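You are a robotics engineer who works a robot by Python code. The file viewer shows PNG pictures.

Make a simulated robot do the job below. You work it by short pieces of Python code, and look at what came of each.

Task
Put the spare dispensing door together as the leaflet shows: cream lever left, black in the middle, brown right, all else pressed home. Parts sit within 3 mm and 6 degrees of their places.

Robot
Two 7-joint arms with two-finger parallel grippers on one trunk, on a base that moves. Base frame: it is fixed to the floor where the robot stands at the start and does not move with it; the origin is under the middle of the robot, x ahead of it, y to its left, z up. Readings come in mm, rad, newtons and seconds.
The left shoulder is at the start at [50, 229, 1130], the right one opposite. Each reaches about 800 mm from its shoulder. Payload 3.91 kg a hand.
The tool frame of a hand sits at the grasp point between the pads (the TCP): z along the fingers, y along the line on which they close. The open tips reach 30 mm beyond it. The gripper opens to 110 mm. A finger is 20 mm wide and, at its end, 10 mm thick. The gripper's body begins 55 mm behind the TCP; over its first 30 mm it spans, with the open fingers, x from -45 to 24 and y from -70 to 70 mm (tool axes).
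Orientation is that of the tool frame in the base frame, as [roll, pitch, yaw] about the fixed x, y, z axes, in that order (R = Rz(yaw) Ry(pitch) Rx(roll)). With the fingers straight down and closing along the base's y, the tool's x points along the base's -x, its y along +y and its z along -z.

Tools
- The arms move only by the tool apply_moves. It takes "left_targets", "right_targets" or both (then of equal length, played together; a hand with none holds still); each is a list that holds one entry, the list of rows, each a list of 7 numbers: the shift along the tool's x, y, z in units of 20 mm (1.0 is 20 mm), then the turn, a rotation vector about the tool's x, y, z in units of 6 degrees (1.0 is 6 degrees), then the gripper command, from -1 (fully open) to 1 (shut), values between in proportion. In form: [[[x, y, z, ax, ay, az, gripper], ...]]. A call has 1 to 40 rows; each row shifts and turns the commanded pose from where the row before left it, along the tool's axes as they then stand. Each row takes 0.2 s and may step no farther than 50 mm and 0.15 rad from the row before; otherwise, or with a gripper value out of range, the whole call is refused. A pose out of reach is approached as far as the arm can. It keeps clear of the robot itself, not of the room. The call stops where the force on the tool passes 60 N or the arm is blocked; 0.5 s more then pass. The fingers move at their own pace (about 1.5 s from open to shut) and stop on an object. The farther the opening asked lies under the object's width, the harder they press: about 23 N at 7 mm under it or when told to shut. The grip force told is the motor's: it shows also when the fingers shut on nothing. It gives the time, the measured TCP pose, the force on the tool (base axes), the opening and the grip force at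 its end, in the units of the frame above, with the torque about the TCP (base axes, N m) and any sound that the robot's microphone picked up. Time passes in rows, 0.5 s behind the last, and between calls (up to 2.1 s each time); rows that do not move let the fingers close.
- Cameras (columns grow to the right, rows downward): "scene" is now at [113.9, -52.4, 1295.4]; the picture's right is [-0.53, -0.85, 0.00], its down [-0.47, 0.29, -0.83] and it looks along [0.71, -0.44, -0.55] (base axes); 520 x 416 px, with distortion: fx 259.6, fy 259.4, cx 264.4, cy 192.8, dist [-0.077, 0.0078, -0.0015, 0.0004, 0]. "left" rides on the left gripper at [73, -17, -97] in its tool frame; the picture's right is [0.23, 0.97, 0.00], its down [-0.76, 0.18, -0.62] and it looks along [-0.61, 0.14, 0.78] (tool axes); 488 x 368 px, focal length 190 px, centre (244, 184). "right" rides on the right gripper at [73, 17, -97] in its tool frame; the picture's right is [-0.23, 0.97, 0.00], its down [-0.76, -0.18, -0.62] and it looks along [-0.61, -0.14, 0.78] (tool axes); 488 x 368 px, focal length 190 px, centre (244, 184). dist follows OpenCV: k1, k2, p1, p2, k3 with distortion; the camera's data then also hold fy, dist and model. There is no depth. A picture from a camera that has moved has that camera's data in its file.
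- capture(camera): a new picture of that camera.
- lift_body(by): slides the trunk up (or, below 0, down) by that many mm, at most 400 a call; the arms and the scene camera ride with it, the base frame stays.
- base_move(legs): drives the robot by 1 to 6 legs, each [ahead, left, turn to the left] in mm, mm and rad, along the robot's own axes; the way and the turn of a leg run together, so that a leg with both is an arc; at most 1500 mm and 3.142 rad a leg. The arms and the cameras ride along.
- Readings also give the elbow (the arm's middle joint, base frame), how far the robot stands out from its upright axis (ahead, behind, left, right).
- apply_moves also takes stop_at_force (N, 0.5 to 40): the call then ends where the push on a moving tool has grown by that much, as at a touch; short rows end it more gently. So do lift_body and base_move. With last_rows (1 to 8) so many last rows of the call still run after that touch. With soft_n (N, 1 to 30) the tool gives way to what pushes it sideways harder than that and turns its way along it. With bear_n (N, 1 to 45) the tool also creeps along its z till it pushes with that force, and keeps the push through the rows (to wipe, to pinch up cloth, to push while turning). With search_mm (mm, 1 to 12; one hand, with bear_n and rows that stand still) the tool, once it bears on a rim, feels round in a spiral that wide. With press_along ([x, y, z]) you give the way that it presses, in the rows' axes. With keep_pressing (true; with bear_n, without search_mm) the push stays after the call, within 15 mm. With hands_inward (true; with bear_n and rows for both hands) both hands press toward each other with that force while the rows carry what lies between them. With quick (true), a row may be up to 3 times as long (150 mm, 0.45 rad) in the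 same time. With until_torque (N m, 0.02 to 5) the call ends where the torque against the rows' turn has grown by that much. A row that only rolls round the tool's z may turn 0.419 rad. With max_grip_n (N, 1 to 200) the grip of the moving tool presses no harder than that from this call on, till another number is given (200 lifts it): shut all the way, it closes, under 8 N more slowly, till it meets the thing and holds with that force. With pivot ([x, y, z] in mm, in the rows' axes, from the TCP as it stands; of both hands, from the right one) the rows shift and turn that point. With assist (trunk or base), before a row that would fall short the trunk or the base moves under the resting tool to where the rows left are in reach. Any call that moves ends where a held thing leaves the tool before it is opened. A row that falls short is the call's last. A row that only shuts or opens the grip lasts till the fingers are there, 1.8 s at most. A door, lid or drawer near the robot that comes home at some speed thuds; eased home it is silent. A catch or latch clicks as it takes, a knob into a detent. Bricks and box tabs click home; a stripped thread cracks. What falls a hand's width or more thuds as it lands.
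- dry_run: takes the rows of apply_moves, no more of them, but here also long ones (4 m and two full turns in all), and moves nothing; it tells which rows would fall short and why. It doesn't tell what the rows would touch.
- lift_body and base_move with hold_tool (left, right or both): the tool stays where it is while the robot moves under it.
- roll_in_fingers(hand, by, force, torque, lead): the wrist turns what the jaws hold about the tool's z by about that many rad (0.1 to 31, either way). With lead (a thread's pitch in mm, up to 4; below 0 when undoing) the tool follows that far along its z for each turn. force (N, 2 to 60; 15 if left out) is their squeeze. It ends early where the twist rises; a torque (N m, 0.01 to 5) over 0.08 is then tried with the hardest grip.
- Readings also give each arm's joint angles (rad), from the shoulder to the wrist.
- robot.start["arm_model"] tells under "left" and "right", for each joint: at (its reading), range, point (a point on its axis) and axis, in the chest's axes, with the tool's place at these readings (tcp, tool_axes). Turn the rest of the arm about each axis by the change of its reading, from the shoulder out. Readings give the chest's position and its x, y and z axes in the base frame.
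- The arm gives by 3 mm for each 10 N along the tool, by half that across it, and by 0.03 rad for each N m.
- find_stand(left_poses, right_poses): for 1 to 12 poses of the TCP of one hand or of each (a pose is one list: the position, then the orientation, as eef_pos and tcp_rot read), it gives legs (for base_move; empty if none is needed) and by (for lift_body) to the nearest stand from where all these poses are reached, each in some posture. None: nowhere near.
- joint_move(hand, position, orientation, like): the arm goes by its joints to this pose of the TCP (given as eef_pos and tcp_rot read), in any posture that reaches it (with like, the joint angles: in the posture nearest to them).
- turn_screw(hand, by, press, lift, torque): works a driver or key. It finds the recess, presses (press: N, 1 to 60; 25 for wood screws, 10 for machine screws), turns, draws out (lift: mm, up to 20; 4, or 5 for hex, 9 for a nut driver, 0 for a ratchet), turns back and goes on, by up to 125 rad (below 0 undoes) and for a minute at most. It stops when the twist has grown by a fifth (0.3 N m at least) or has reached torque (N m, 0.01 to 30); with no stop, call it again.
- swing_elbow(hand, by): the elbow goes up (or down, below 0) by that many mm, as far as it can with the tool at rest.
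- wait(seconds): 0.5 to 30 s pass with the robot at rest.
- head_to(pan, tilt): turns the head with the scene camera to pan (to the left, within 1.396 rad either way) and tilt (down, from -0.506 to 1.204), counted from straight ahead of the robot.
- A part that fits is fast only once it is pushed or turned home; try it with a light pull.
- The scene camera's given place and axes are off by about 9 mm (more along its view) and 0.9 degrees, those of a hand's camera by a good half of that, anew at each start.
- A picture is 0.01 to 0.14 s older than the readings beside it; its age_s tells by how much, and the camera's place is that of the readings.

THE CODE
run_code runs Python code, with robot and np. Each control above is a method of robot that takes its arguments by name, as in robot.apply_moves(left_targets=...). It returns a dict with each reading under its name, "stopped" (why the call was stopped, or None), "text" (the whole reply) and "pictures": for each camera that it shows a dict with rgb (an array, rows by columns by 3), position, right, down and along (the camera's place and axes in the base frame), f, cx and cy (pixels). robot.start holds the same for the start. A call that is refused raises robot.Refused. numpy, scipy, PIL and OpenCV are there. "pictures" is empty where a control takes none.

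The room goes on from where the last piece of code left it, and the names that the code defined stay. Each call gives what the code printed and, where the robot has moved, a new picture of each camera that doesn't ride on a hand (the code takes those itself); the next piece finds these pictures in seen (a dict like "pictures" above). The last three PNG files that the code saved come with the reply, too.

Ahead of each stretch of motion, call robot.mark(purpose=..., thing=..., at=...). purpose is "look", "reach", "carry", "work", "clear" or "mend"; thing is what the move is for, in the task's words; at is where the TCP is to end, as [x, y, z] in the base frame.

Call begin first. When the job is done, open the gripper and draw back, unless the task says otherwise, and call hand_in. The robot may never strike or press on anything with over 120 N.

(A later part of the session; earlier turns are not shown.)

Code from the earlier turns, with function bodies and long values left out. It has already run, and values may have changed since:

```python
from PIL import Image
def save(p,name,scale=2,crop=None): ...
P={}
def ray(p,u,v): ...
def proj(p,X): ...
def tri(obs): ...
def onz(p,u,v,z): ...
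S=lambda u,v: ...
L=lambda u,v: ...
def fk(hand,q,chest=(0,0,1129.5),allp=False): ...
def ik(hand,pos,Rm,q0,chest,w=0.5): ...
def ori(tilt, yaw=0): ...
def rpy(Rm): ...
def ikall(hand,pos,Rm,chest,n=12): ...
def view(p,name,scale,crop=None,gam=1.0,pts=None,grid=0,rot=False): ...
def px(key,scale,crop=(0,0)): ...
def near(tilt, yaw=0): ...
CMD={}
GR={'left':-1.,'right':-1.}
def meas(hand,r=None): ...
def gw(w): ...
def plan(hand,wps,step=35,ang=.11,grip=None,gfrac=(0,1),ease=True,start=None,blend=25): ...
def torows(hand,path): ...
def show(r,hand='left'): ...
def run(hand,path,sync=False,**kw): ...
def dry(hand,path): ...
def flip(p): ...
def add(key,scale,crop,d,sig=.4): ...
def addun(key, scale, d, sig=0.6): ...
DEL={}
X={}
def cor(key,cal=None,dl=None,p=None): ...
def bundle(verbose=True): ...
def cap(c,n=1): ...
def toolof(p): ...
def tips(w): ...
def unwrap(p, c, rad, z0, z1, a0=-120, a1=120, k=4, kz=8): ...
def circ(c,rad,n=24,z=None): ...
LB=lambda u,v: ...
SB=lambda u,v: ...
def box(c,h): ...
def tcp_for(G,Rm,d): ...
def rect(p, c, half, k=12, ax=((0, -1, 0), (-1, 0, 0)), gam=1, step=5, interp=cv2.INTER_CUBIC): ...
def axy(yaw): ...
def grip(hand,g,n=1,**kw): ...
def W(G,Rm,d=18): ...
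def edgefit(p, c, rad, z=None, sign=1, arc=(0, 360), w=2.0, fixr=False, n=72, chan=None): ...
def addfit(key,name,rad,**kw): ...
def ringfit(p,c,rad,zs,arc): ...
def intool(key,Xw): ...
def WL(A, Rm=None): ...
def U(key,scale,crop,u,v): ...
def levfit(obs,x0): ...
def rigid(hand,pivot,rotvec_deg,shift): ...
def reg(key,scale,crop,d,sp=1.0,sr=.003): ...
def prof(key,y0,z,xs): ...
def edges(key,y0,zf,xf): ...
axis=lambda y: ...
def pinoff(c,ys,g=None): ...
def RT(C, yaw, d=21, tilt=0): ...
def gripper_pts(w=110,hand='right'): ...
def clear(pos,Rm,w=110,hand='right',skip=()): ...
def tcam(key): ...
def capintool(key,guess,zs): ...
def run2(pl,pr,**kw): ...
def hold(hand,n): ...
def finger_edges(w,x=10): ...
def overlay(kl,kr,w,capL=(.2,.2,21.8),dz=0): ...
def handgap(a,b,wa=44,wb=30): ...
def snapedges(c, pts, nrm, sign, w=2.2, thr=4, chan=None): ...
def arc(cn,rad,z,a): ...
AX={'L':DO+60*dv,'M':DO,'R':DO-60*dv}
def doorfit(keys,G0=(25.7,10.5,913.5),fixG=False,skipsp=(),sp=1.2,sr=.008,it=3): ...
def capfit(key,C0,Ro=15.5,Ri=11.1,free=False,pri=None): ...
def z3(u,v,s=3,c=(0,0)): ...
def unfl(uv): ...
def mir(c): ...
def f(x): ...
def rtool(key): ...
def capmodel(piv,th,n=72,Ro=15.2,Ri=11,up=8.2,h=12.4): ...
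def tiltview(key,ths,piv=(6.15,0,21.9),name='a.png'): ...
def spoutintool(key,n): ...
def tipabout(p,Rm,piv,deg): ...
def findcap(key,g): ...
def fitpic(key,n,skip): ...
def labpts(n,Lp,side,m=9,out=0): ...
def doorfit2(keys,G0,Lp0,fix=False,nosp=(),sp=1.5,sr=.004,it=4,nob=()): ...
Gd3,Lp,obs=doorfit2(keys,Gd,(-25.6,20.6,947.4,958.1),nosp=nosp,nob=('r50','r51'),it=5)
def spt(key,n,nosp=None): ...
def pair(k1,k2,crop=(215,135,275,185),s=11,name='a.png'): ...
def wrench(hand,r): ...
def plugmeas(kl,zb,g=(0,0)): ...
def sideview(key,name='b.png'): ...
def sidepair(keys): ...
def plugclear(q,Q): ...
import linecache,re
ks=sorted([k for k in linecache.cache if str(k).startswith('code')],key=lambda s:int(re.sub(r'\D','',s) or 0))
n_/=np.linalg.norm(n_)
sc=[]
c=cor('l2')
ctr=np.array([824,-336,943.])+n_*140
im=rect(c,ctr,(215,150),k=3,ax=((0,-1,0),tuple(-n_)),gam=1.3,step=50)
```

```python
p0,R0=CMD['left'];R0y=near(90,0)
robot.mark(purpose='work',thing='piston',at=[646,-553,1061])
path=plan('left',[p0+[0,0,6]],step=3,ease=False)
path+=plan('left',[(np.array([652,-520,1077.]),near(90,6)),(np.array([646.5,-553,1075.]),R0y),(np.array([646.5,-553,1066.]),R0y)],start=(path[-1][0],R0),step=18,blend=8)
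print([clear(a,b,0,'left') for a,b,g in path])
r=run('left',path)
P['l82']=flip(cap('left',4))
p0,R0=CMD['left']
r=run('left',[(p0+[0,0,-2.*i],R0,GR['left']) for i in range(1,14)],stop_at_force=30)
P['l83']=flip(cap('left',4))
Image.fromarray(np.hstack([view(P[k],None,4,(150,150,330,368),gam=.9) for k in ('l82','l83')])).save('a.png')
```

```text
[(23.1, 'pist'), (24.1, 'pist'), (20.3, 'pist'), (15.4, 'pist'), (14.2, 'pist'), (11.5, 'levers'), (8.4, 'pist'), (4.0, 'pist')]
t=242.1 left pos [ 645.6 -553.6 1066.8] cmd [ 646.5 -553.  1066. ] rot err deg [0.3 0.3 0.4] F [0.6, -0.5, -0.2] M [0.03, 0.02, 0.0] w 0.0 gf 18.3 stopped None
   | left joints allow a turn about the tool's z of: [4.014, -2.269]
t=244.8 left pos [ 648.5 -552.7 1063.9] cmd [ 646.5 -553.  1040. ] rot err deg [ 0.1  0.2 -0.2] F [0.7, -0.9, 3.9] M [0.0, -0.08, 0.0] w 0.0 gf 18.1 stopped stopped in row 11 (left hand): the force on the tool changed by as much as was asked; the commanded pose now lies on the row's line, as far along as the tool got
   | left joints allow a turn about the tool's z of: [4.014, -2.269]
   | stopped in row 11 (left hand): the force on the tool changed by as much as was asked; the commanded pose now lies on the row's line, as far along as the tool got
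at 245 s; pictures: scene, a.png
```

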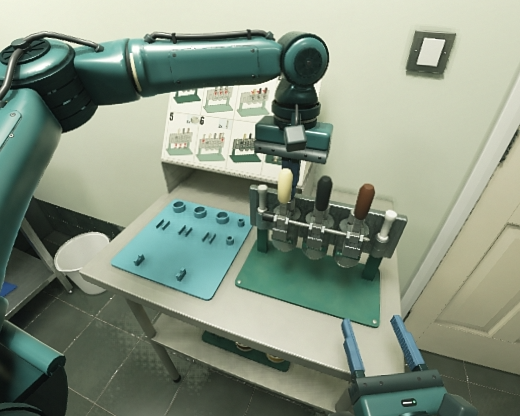

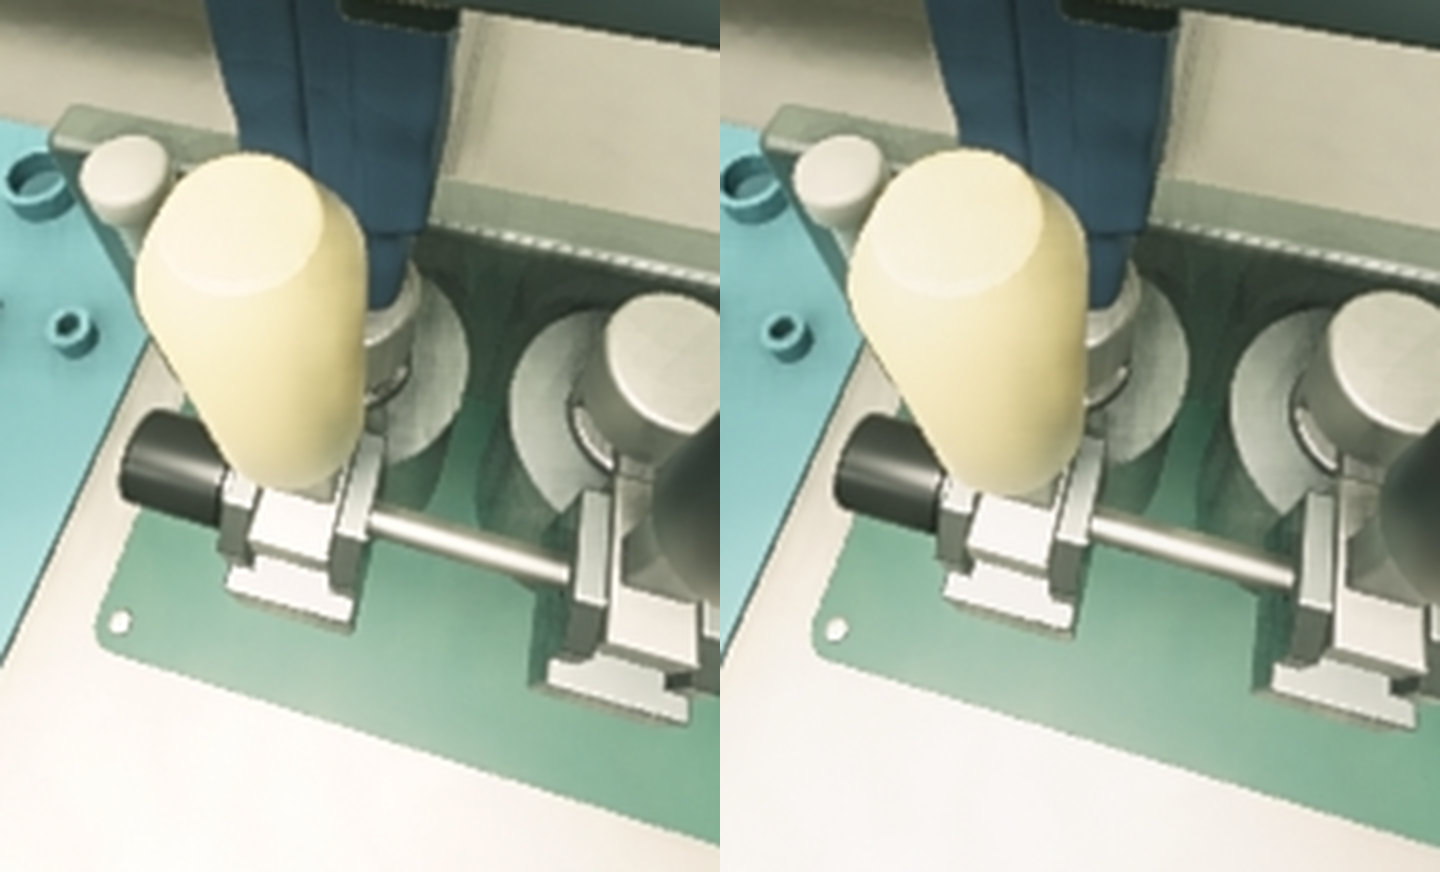

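```python
p0,R0=CMD['left']
robot.mark(purpose='clear',thing='dispensing door',at=[540,-430,1170])
path=plan('left',[p0+[0,0,6]],step=3,ease=False)
path+=plan('left',[p0+[2,2,88],(np.array([600,-480,1170.]),near(88,-12)),(np.array([525,-440,1170.]),near(85,-35))],start=(path[-1][0],R0),step=30,blend=15,grip=-1,gfrac=(.35,1))
print([clear(a,b,110*(1-g)/2,'left') for a,b,g in path]);dry('left',path)
r=run('left',path)
P['l84']=flip(cap('left',6));P['r84']=flip(cap('right',6));P['s84']=cap('scene',6)
view(P['l84'],'a.png',3,gam=.9);view(P['s84'],'b.png',7,(235,155,420,335),gam=.9);view(flip(cor('r84')),'c.png',5,(90,0,330,140),gam=.8)
```

```text
[(4.8, 'pist'), (7.8, 'pist'), (12.6, 'levers'), (13.2, 'levers'), (13.8, 'levers'), (20.3, 'levers'), (24.7, 'levers'), (33.7, 'levers'), (44.5, 'levers'), (51.2, 'levers'), (66.1, 'levers'), (87.3, 'levers'), (104.0, 'levers'), (111.9, 'levers')]
14 rows: every row is in reach
t=247.9 left pos [ 521.4 -439.5 1169.5] cmd [ 525. -440. 1170.] rot err deg [ 0.  -0.1  0.2] F [-0.2, 0.1, 0.0] M [0.01, -0.01, 0.0] w 109.6 gf 0.1 stopped None
   | left joints allow a turn about the tool's z of: [3.491, -2.618]
at 248 s; pictures: scene, a.png, b.png, c.png
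```

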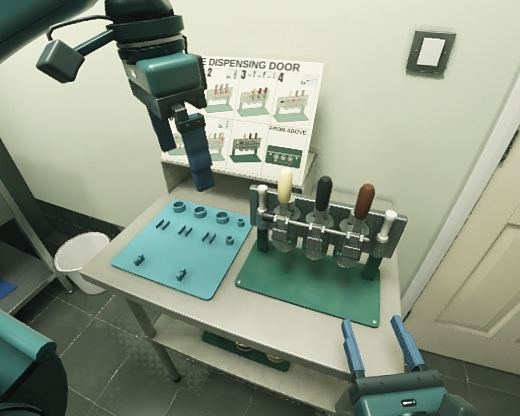

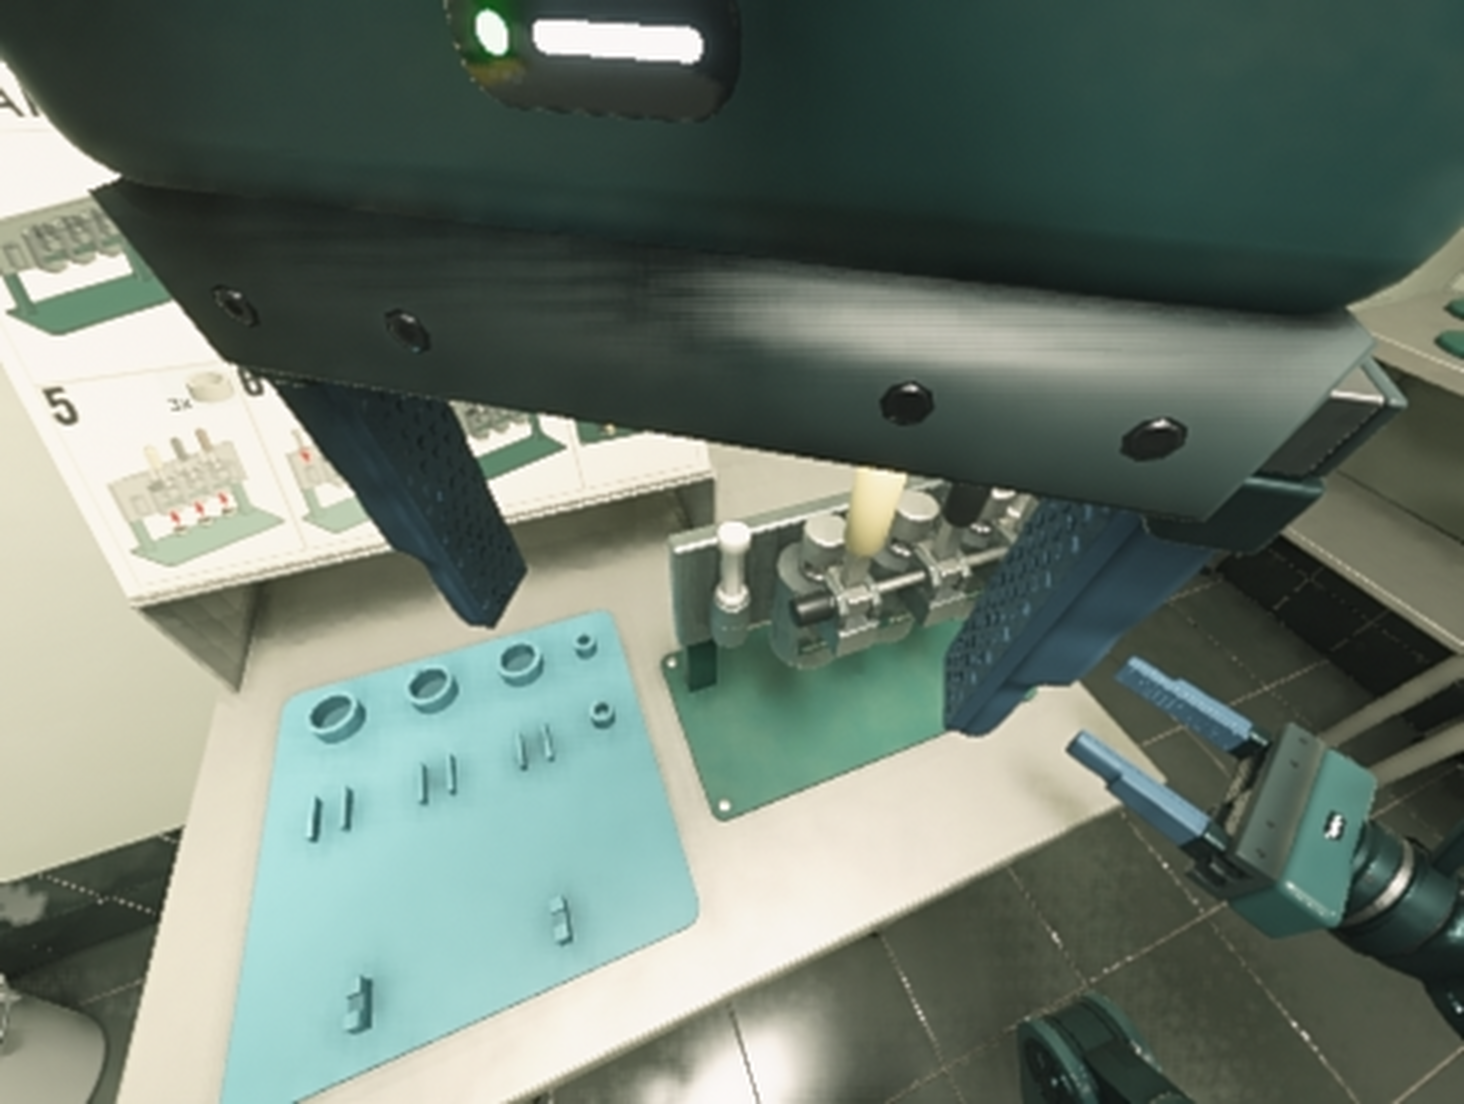

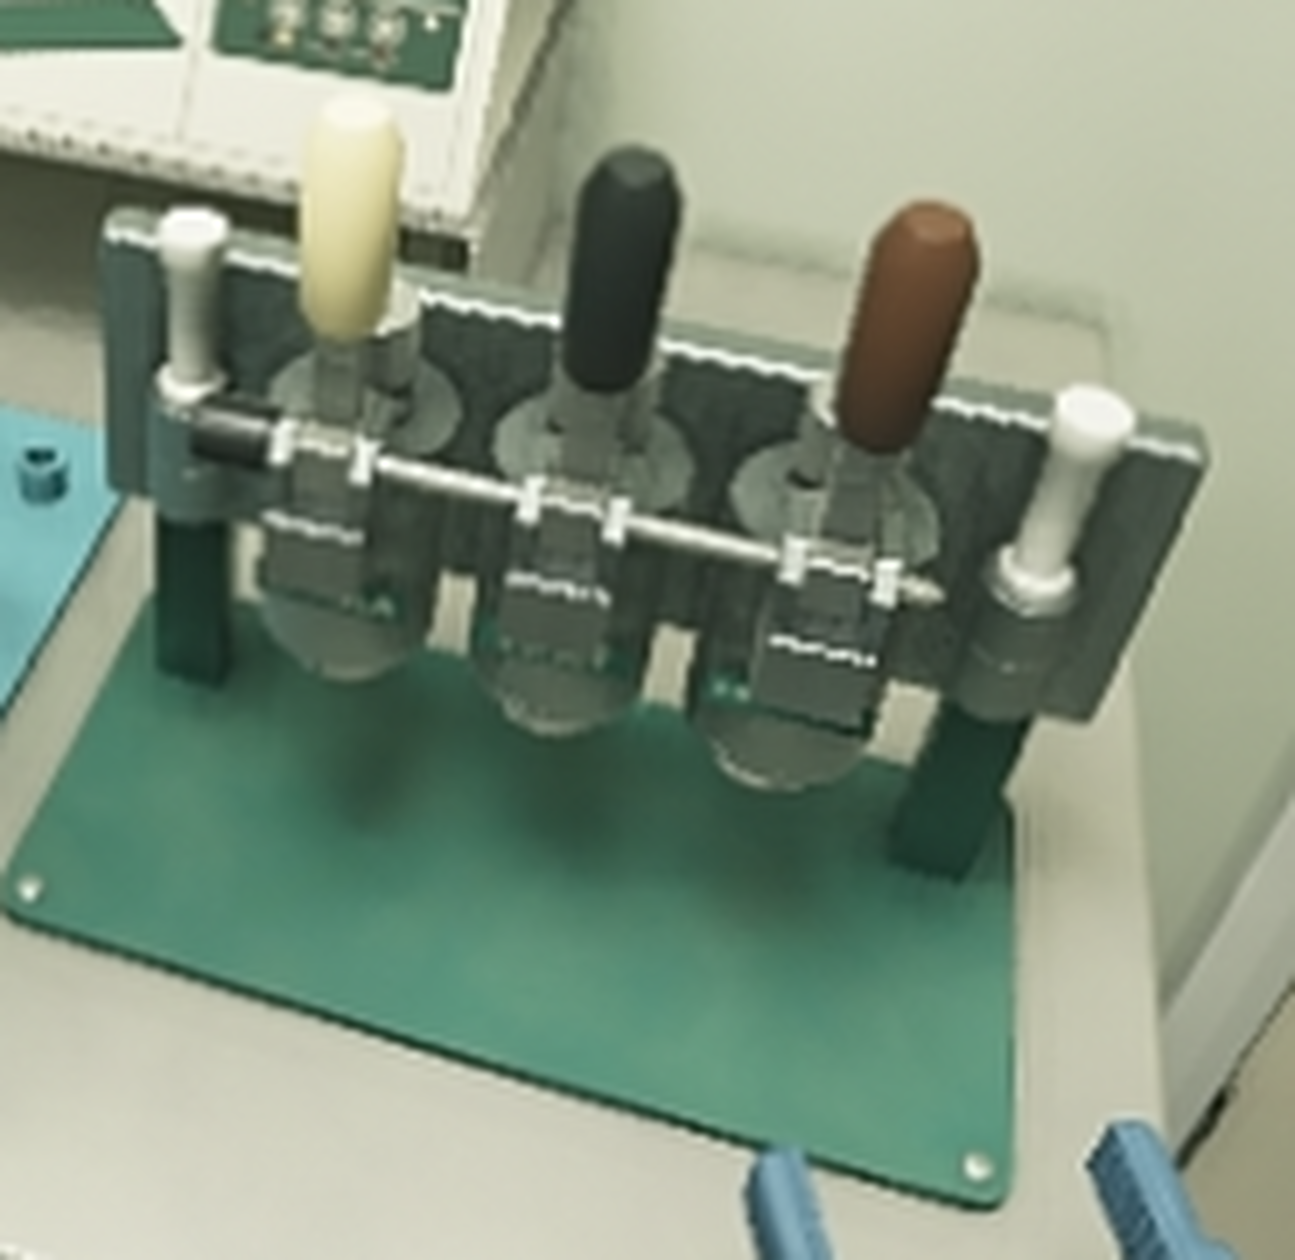

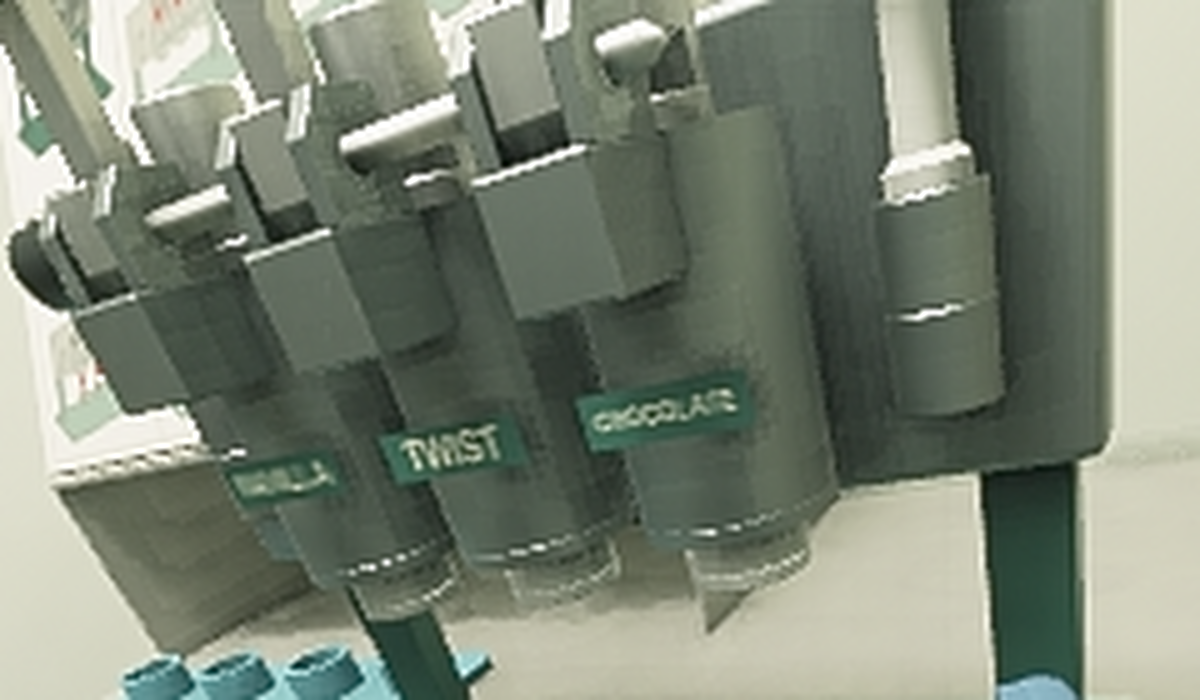

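```python
S=lambda u,v:U('s84',7,(235,155),u,v)
print('cream top',tri([S(355,113),U('l83',4,(150,150),255,225),U('l78',2.5,(0,0),803,740)]))
print('brown top',tri([S(937,222),U('l70',2.5,(0,0),250,667)]))
for n,uv,y in (('cream',(355,113),AX['L'][1]),('black',(637,168),AX['M'][1]),('brown',(937,222),AX['R'][1])):
    print(n,'top at z=1103',onz(*S(*uv),1103).round(1),'bore y',round(y,1))
print('plug L top',tri([S(194,229),U('l84',3,(0,0),732,533),U('l83',4,(150,150),118,172)]))
print('plug R top at z=1034.5',onz(*S(1094,413),1034.5).round(1),X['hR'],' L',onz(*S(194,229),1034.5).round(1),X['hL'])
DEL['r84']=np.zeros(6);doorfit2(['r84'],Gd3,Lp,fix=True,nosp=[('r84',m) for m in 'LMR'],it=5)
c=flip(cor('r84'))
pts=np.concatenate([np.r_[arc(AX[m],15.3,910.4,np.radians(np.linspace(110,290,15))),arc(AX[m],24.9,923,np.radians(np.linspace(110,290,19)))] for m in AX])
view(c,'a.png',11,(150,90,270,135),pts=proj(c,pts),gam=.8)
```

```text
cream top (array([ 611.479, -554.068, 1102.921]), [0.6, 1.0, 0.5])
brown top (array([ 611.262, -673.774, 1102.472]), [0.5, 0.5])
cream top at z=1103 [ 612.3 -553.6 1103. ] bore y -552.9
black top at z=1103 [ 610.7 -613.9 1103. ] bore y -612.8
brown top at z=1103 [ 611.1 -673.4 1103. ] bore y -672.8
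plug L top (array([ 656.406, -501.264, 1032.926]), [0.7, 1.2, 1.3])
plug R top at z=1034.5 [ 653.3 -724.5 1034.5] [ 656.147 -725.016  978.504]  L [ 654.5 -502.6 1034.5] [ 656.763 -501.565  978.439]
G [ 24.86   9.55 912.91 -25.53  21.22 947.35 958.31] n 126 med px 0.33
r84 [ 2.88 -2.3  -3.43] [ 0.21 -0.04  1.06] tool [ 507.9 -735.6  911.2] n 126
at 248 s; pictures: a.png
```

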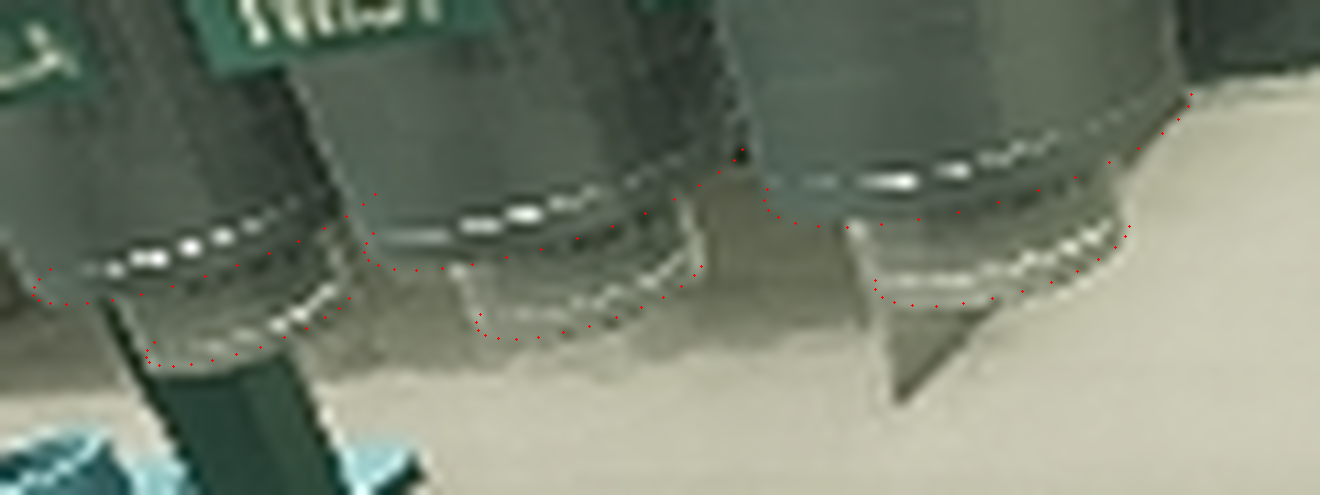

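Request:
hand_in()

```text
Handed in.
```

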